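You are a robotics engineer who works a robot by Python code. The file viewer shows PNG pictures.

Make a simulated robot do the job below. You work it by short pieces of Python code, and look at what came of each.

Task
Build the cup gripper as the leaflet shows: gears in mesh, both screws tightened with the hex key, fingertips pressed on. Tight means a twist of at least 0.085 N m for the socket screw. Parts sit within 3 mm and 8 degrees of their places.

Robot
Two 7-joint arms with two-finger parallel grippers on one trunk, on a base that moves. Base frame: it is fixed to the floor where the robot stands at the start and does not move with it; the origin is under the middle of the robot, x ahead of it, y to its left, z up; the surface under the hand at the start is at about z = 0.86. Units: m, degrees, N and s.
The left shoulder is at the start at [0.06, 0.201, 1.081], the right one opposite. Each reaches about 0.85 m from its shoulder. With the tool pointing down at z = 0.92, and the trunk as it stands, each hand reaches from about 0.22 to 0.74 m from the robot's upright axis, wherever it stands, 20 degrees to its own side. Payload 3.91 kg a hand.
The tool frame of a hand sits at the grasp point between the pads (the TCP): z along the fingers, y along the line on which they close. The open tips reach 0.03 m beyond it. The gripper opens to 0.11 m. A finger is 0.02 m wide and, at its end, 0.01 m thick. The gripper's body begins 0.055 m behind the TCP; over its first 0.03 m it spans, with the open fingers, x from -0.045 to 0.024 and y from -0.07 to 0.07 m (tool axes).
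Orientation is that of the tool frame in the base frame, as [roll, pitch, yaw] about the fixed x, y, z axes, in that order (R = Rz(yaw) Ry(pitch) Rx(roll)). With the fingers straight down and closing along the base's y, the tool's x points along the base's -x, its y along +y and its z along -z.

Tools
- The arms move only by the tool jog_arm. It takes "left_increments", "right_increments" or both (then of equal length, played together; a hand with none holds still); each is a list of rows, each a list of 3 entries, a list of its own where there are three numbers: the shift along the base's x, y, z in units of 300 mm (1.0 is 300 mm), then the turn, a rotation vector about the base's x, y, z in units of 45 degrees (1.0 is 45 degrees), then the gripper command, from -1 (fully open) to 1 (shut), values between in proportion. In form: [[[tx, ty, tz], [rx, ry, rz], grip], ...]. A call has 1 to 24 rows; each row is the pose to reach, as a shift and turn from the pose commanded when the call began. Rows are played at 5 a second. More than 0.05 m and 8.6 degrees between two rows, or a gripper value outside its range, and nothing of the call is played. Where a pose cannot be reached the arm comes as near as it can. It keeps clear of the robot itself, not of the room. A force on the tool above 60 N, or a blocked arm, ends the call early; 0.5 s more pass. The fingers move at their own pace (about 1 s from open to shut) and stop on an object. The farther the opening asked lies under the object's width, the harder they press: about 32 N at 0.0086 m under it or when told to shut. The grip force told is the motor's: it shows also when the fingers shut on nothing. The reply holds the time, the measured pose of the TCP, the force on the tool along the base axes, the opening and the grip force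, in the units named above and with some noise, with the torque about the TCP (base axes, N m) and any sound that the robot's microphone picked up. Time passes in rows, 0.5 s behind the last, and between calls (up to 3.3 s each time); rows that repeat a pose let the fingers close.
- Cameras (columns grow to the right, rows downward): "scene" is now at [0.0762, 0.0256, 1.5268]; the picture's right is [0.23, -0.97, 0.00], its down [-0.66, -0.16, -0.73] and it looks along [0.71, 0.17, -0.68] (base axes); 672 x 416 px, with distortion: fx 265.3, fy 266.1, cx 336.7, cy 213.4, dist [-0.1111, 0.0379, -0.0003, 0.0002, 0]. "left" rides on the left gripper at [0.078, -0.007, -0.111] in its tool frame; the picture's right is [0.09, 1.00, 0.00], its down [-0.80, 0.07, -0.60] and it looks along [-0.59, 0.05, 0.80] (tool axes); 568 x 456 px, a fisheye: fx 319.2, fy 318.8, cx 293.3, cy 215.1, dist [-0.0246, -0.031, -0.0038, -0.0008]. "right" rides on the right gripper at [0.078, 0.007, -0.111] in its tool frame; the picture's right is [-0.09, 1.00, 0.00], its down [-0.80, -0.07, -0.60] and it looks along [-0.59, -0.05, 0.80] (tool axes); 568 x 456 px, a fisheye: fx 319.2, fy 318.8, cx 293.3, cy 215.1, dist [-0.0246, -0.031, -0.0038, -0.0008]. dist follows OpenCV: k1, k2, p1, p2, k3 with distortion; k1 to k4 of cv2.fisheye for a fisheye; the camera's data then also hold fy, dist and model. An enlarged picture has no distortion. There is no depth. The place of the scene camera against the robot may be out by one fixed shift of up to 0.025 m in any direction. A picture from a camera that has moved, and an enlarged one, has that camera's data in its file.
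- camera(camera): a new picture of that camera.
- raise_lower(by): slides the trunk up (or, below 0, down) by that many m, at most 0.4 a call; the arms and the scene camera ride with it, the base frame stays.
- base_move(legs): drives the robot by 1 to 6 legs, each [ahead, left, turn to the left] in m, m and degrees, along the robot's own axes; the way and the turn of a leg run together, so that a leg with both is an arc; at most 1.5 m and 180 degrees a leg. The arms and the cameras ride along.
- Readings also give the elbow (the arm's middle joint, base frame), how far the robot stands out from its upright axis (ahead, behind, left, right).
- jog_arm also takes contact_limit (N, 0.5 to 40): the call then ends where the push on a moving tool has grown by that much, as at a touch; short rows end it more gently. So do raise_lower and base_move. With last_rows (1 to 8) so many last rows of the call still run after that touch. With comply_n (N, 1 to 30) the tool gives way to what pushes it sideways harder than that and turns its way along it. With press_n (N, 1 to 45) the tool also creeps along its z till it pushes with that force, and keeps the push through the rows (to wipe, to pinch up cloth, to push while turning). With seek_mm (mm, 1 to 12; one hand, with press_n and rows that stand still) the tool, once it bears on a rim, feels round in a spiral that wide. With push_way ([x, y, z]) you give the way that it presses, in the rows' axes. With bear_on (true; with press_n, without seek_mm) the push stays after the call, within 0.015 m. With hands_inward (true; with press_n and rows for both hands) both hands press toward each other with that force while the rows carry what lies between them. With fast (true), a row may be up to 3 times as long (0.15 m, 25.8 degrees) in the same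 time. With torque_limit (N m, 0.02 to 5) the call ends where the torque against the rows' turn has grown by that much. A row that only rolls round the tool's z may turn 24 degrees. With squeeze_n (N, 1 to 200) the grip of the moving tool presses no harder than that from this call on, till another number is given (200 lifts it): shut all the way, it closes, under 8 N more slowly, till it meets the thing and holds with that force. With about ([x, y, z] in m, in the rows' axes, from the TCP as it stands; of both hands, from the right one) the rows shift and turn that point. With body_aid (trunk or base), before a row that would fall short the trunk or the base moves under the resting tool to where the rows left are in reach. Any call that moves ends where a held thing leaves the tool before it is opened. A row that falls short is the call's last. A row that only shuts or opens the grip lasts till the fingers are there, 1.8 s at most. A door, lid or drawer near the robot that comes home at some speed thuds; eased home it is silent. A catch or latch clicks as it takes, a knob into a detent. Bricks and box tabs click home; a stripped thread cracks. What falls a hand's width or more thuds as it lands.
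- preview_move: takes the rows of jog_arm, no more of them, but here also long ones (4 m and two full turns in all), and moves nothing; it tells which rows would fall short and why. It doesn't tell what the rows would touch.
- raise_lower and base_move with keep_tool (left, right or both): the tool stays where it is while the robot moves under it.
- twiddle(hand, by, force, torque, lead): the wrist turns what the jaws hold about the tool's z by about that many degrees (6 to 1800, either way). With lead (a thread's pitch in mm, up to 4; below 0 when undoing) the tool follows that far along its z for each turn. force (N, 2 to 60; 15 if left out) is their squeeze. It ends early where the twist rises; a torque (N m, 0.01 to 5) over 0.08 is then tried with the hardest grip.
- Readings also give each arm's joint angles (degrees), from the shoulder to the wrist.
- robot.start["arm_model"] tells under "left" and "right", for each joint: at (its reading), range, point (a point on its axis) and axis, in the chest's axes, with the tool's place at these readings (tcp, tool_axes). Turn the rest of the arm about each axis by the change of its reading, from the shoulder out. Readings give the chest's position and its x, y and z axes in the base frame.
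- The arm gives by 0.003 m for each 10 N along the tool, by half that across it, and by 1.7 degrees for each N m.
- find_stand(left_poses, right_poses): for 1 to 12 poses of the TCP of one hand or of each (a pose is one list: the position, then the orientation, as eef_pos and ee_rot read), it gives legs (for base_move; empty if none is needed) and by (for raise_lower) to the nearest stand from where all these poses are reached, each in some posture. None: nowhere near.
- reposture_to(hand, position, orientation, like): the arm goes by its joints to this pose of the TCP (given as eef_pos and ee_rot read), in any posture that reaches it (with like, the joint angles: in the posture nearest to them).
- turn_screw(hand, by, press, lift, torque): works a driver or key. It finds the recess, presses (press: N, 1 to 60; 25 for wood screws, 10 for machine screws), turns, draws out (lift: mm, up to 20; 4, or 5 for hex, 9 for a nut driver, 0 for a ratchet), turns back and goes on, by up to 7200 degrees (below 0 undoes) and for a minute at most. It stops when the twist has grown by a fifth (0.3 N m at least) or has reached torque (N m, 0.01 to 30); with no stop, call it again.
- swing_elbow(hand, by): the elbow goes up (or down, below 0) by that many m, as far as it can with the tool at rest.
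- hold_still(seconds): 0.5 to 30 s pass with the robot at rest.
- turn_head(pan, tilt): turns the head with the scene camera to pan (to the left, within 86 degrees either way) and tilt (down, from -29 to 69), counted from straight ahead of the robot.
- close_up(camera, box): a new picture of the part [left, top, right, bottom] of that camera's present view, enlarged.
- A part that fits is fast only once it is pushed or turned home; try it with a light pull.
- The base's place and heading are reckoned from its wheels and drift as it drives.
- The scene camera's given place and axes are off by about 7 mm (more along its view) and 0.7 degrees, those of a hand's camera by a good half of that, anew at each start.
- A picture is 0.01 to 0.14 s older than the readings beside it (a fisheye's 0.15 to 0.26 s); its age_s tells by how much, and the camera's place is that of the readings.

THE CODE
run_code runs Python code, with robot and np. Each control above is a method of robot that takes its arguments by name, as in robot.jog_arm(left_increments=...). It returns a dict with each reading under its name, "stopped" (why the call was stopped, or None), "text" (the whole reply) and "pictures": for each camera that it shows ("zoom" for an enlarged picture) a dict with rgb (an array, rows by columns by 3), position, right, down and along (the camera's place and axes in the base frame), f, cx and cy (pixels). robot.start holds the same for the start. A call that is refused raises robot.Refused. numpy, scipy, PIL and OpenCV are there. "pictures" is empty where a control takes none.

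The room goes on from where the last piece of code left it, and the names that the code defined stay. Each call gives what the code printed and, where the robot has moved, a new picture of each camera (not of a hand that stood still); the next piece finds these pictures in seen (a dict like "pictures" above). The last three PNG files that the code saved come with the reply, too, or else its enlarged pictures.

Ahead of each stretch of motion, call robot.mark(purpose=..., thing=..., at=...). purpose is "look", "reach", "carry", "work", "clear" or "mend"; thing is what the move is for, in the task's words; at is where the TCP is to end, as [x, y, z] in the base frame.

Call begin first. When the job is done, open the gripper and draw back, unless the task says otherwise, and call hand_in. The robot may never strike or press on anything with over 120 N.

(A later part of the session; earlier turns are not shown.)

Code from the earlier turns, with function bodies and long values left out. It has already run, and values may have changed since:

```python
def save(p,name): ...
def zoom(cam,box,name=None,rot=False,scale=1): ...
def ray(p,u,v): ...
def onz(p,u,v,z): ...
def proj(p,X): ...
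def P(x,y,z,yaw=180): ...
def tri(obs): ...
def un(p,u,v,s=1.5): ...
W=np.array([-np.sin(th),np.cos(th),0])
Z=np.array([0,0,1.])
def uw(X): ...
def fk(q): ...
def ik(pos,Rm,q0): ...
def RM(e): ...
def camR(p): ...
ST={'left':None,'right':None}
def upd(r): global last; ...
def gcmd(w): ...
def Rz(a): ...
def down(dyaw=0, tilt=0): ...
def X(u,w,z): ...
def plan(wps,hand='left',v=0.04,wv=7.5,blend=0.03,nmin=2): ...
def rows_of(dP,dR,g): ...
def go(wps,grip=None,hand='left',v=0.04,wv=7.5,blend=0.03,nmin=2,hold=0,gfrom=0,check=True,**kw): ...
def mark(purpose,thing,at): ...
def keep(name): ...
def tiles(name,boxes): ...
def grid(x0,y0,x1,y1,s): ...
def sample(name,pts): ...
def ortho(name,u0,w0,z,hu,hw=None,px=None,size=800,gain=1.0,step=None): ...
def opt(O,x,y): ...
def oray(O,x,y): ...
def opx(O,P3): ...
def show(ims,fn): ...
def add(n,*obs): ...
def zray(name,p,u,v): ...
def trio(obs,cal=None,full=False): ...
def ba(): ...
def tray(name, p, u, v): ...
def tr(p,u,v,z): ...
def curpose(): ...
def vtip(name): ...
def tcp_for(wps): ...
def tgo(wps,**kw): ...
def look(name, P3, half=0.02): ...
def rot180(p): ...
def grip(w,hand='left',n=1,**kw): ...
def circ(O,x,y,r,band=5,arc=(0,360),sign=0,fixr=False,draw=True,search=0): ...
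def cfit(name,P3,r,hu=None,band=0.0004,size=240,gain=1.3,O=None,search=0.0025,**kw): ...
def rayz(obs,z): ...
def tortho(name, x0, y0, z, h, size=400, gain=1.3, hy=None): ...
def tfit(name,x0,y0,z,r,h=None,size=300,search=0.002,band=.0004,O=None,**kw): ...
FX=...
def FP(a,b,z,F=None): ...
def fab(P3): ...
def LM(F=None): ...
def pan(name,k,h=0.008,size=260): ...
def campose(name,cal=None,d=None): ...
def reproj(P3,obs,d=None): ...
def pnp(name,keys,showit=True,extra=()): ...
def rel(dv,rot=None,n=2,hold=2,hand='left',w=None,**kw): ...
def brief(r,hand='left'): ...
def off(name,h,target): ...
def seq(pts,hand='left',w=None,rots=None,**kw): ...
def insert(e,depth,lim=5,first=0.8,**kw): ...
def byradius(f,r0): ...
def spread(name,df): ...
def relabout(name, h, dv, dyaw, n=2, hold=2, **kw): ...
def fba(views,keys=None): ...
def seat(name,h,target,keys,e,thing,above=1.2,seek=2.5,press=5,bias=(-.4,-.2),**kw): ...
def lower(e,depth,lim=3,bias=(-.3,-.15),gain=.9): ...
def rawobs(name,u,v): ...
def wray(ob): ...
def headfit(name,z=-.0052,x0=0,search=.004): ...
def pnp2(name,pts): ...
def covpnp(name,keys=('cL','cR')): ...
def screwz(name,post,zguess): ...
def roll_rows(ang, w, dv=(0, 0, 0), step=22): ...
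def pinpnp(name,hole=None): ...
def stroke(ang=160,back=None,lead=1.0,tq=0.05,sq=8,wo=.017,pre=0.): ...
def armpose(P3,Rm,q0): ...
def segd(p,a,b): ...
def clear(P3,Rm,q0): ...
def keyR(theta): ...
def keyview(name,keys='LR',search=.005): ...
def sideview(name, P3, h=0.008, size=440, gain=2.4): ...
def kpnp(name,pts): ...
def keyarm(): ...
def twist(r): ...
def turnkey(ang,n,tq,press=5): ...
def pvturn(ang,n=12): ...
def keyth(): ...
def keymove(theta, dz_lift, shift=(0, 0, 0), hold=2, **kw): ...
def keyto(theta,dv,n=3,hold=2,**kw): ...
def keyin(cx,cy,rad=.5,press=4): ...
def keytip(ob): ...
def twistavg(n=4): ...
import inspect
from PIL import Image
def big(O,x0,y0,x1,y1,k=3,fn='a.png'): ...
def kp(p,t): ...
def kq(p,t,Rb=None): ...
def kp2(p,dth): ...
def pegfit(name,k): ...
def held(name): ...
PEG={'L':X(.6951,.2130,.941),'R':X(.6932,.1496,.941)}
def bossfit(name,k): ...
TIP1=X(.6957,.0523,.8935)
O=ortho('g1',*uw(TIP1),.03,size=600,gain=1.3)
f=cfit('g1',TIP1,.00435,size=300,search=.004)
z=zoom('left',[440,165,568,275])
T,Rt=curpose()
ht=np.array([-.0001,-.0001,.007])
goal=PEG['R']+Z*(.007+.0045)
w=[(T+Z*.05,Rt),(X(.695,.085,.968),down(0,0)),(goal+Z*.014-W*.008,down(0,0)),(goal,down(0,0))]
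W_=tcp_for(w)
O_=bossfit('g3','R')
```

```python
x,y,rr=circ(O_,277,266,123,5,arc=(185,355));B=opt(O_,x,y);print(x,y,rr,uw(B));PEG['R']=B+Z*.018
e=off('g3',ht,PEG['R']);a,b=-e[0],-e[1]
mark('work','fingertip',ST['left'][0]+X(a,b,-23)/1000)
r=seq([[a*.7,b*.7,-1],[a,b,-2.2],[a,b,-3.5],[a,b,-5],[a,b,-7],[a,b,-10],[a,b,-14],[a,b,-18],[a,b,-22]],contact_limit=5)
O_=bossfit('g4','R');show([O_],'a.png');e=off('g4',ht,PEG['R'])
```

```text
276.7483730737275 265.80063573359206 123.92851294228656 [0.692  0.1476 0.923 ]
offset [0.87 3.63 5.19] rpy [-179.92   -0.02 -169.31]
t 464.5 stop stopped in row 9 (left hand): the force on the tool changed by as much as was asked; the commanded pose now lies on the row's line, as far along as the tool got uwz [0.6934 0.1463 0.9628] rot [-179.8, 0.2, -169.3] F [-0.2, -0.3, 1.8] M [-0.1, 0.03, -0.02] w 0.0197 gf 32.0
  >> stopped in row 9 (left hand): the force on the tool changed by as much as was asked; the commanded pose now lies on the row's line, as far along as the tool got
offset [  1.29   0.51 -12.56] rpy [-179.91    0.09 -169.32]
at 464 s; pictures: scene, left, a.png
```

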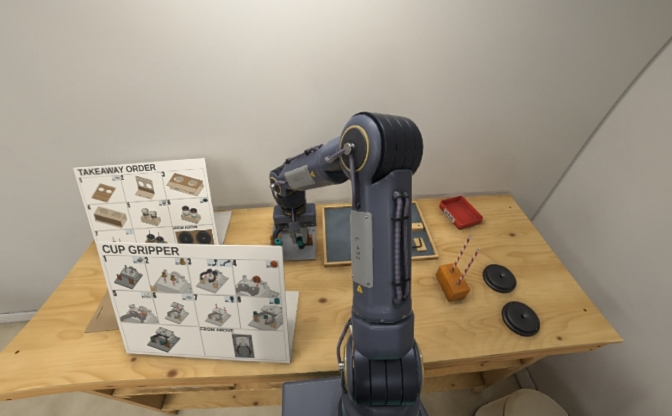

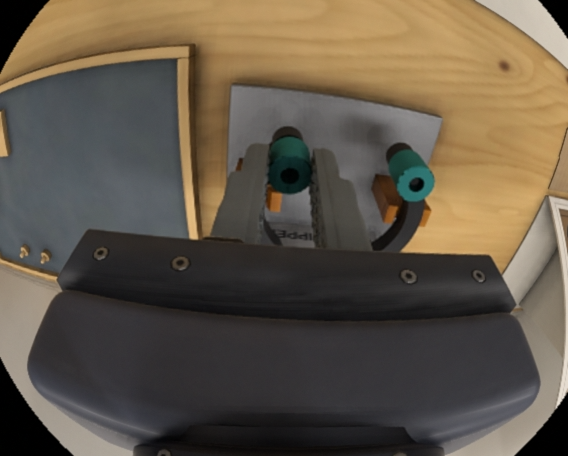

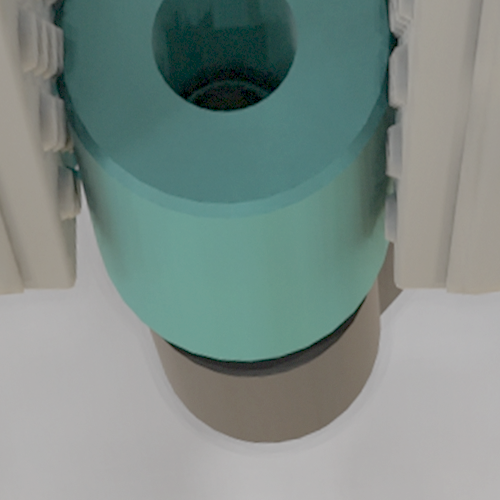

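```python
r=seq([[0,0,0]]*8,press_n=24,push_way=[0,0,-1])
O_=bossfit('g5','R');e=off('g5',ht,PEG['R']);fh=held('g5')
show([tortho(n,0.001,0,0,.016,size=420,gain=2.2,hy=.013) for n in ('g4','g5','f8')],'a.png')
```

```text
t 466.2 stop None uwz [0.6928 0.1459 0.9557] rot [-179.6, 0.6, -169.0] F [-0.5, -1.3, 21.8] M [-0.23, -0.06, 0.0] w 0.0197 gf 31.9
  >> heard: snap
offset [  0.18   0.26 -20.04] rpy [-179.68    0.41 -169.18]
bore [  0.467   -0.0749 -13.    ] 4.368027789868645 outer [  0.3443  -0.0701 -13.    ] 10.006377020837583
at 466 s; pictures: scene, left, a.png
```

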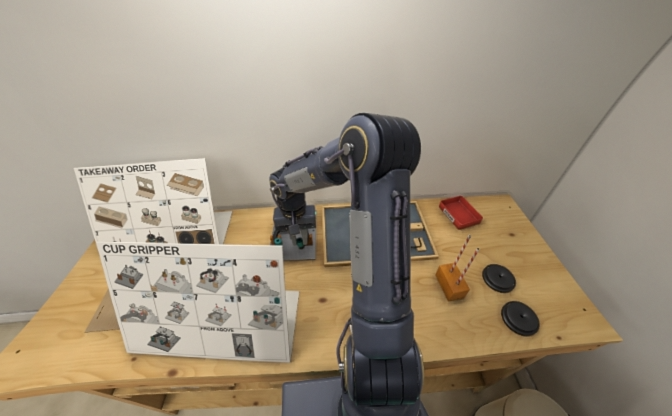

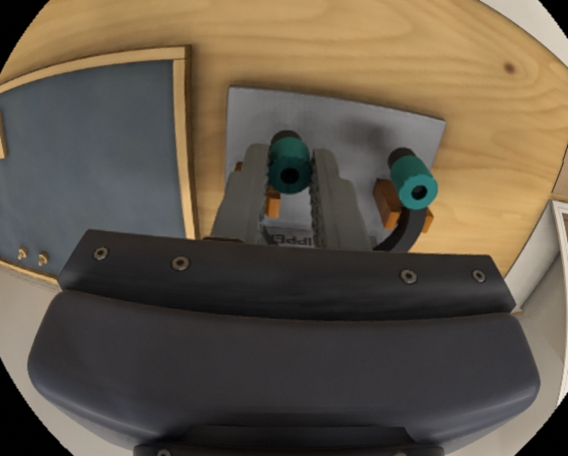

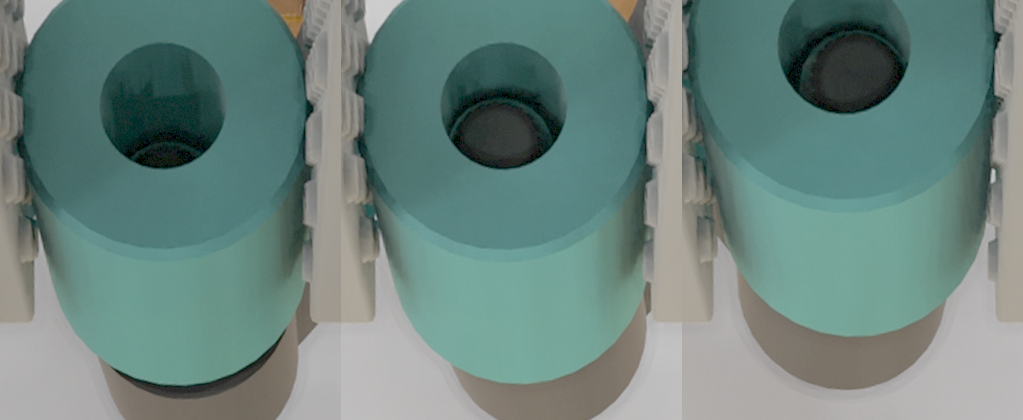

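```python
mark('clear','fingertip',ST['left'][0]+Z*.05)
r=seq([[0,0,3],[0,0,6],[0,0,8],[0,0,8],[0,0,14],[0,0,26],[0,6,40],[0,16,48],[0,24,50]],w=np.array([0,0,0,.03,.03,.03,.03,.03,.03]))
look('g6',[PEG['L'],PEG['R']],.022)
show([ortho('g6',*uw(PEG[k]),.022,size=500,gain=2.0) for k in 'LR'],'a.png')
z=zoom('scene',[262,200,322,264],'b.png')
```

```text
t 468.8 stop None uwz [0.6935 0.1681 0.9964] rot [-179.7, 0.2, -169.1] F [-0.3, 1.2, 0.0] M [-0.01, 0.0, -0.04] w 0.0294 gf 0.0
at 469 s; pictures: scene, left, a.png, b.png
```

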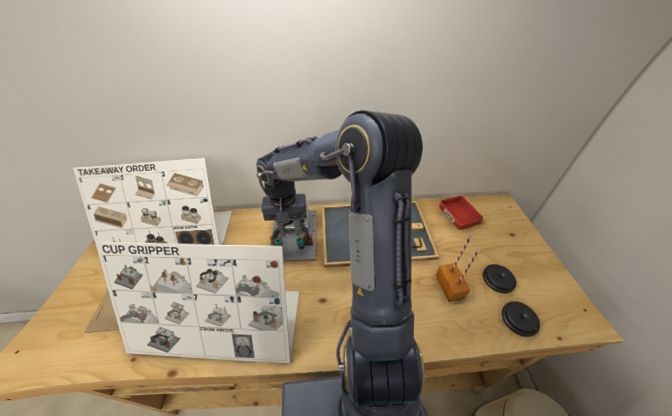

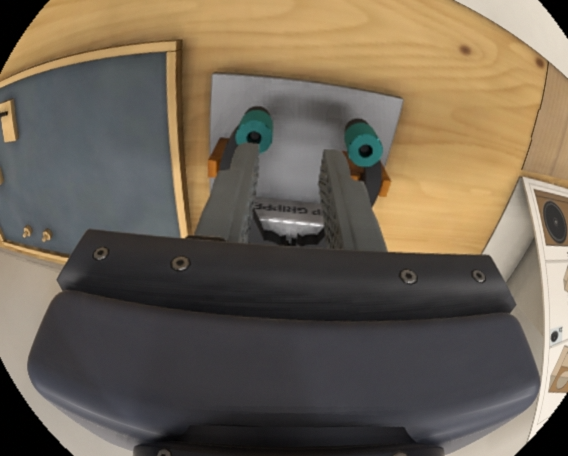

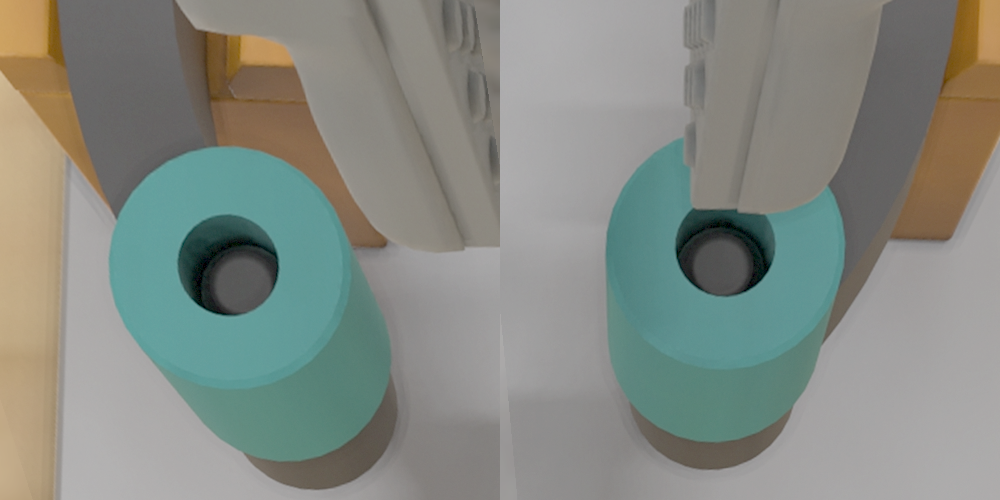

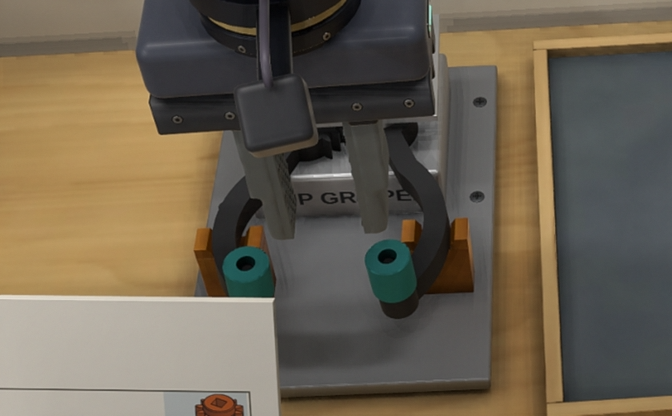

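```python
T,Rt=curpose();w=[(T+Z*.05,Rt),(X(.765,.165,1.085),down(0,0))]
W_=tcp_for(w);mark('clear','cup gripper',W_[-1][0])
r=tgo(w,grip=.11,gfrom=.15,v=.03,hold=2)
ims=pnp('g7',['sFL','sFR']);show(ims,'b.png')
look('g7',[FP(-.11,0,.94),FP(-.07,.04,.92),FP(-.07,-.04,.92),FP(0,0,.93),FP(.03,0,.93)],.045)
O=ortho('g7',*uw(FP(-.04,0,.93)),.1,size=900,gain=1.5);show([O],'a.png')
z=zoom('scene',[262,198,322,264],'c.png')
```

```text
t 470.7 stop None uwz [0.7668 0.1631 1.1119] rot [179.9, 0.1, -169.4] F [0.1, -0.1, -0.6] M [-0.02, 0.01, -0.05] w 0.1094 gf 0.0
   tip [0.7656 0.1673 1.0852] err mm [0.6112 2.2954 0.2132] rpy [ 179.98   -0.01 -169.59]
g7 d [-0.15 -0.17  0.31 -0.43  0.07 -0.06] res {'sFL': 0.01, 'sFR': 0.01}
at 471 s; pictures: scene, left, b.png, a.png, c.png
```

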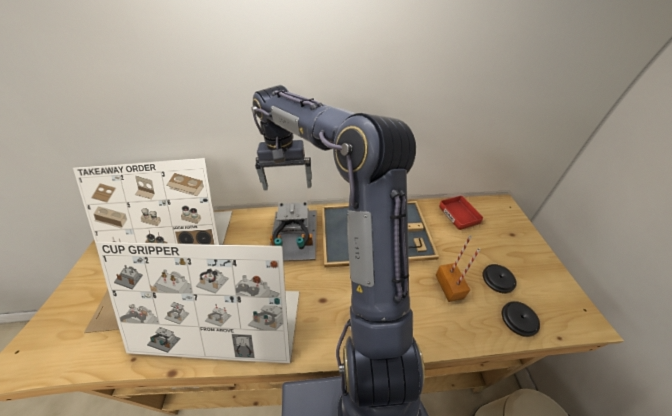

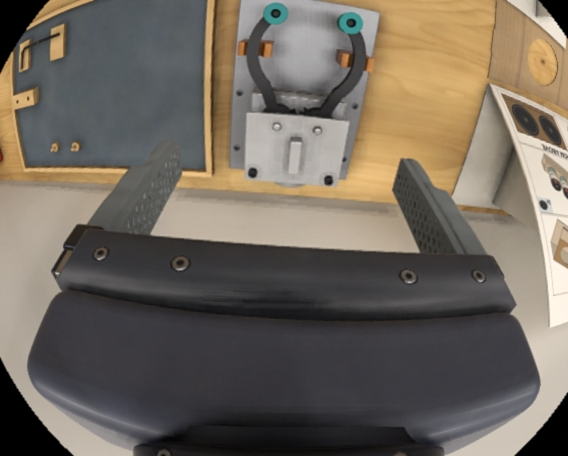

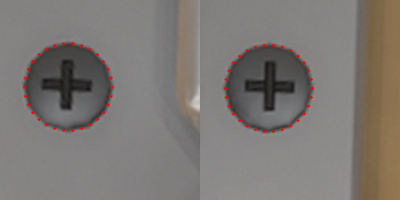

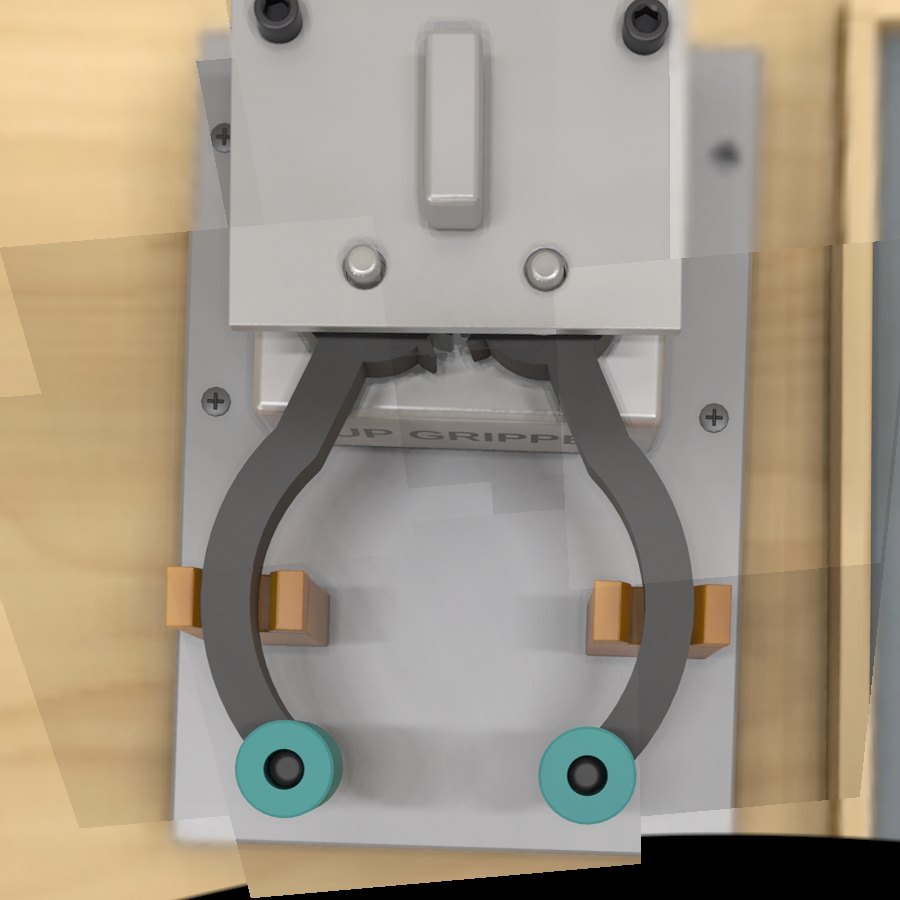

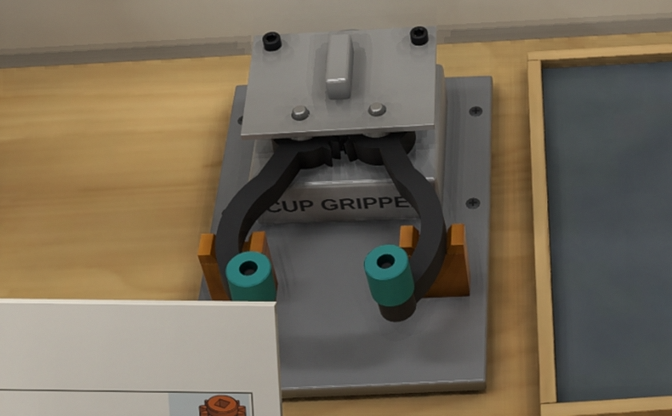

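```python
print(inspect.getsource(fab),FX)
for k,b_ in (('L',.034),('R',-.031)):
    f=cfit('g7',FP(-.110,b_,.9425),.00435,size=300,search=.005,gain=1.6);print(k,np.round(np.array(fab(f['P']))*1000,2),f['r'])
def fortho(name,a0,b0,z,ha,hb,px=.00005,gain=1.6):
    as_=a0+ha-(np.arange(int(2*ha/px))+.5)*px;bs=b0+hb-(np.arange(int(2*hb/px))+.5)*px
    o=FP(0,0,z);ea=FP(1,0,z)-o;eb=FP(0,1,z)-o
    return np.ascontiguousarray((255*(sample(name,o+as_[:,None,None]*ea+bs[None,:,None]*eb)/255.)**(1/gain)).astype(np.uint8))
A=fortho('g7',-.073,.047,.923,.012,.02);B_=fortho('g7',-.073,-.047,.923,.012,.02)
Image.fromarray(np.concatenate([A,B_[:,::-1]],0)).save('a.png');print(uw(campose('g7')[0]),fab(campose('g7')[0]))
c=zoom('scene',[226,329,260,361]);Image.fromarray(c['rgb']).resize((1344,832),Image.LANCZOS).save('b.png')
```

```text
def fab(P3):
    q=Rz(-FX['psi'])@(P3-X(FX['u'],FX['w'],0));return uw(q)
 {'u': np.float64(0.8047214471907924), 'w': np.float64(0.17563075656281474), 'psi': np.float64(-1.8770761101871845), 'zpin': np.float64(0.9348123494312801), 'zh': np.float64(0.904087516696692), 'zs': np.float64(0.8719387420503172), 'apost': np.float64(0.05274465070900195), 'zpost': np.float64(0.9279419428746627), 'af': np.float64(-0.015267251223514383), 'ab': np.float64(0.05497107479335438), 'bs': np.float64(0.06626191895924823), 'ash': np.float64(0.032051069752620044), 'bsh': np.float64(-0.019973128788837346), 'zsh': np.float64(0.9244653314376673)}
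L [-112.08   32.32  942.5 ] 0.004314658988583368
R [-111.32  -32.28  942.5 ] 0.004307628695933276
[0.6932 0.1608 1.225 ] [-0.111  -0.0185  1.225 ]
at 471 s; pictures: a.png, b.png
```

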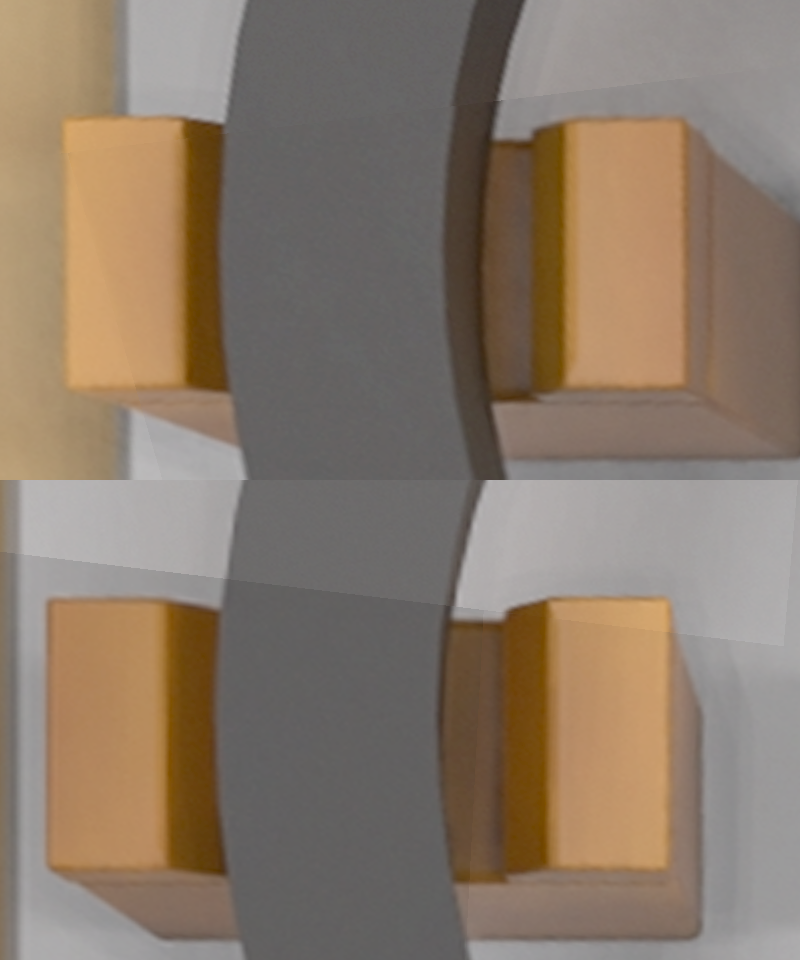

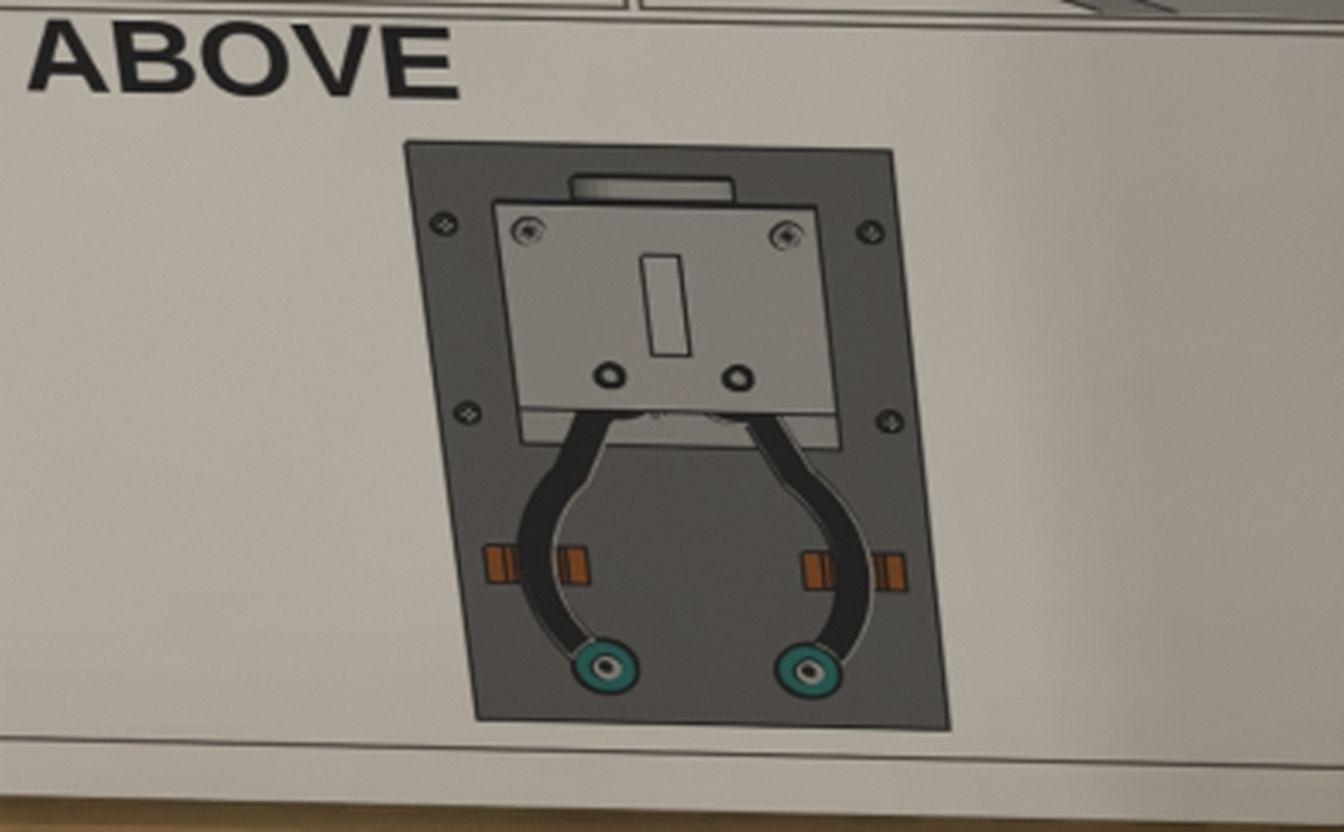

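Request:
hand_in()

```text
Handed in.
```

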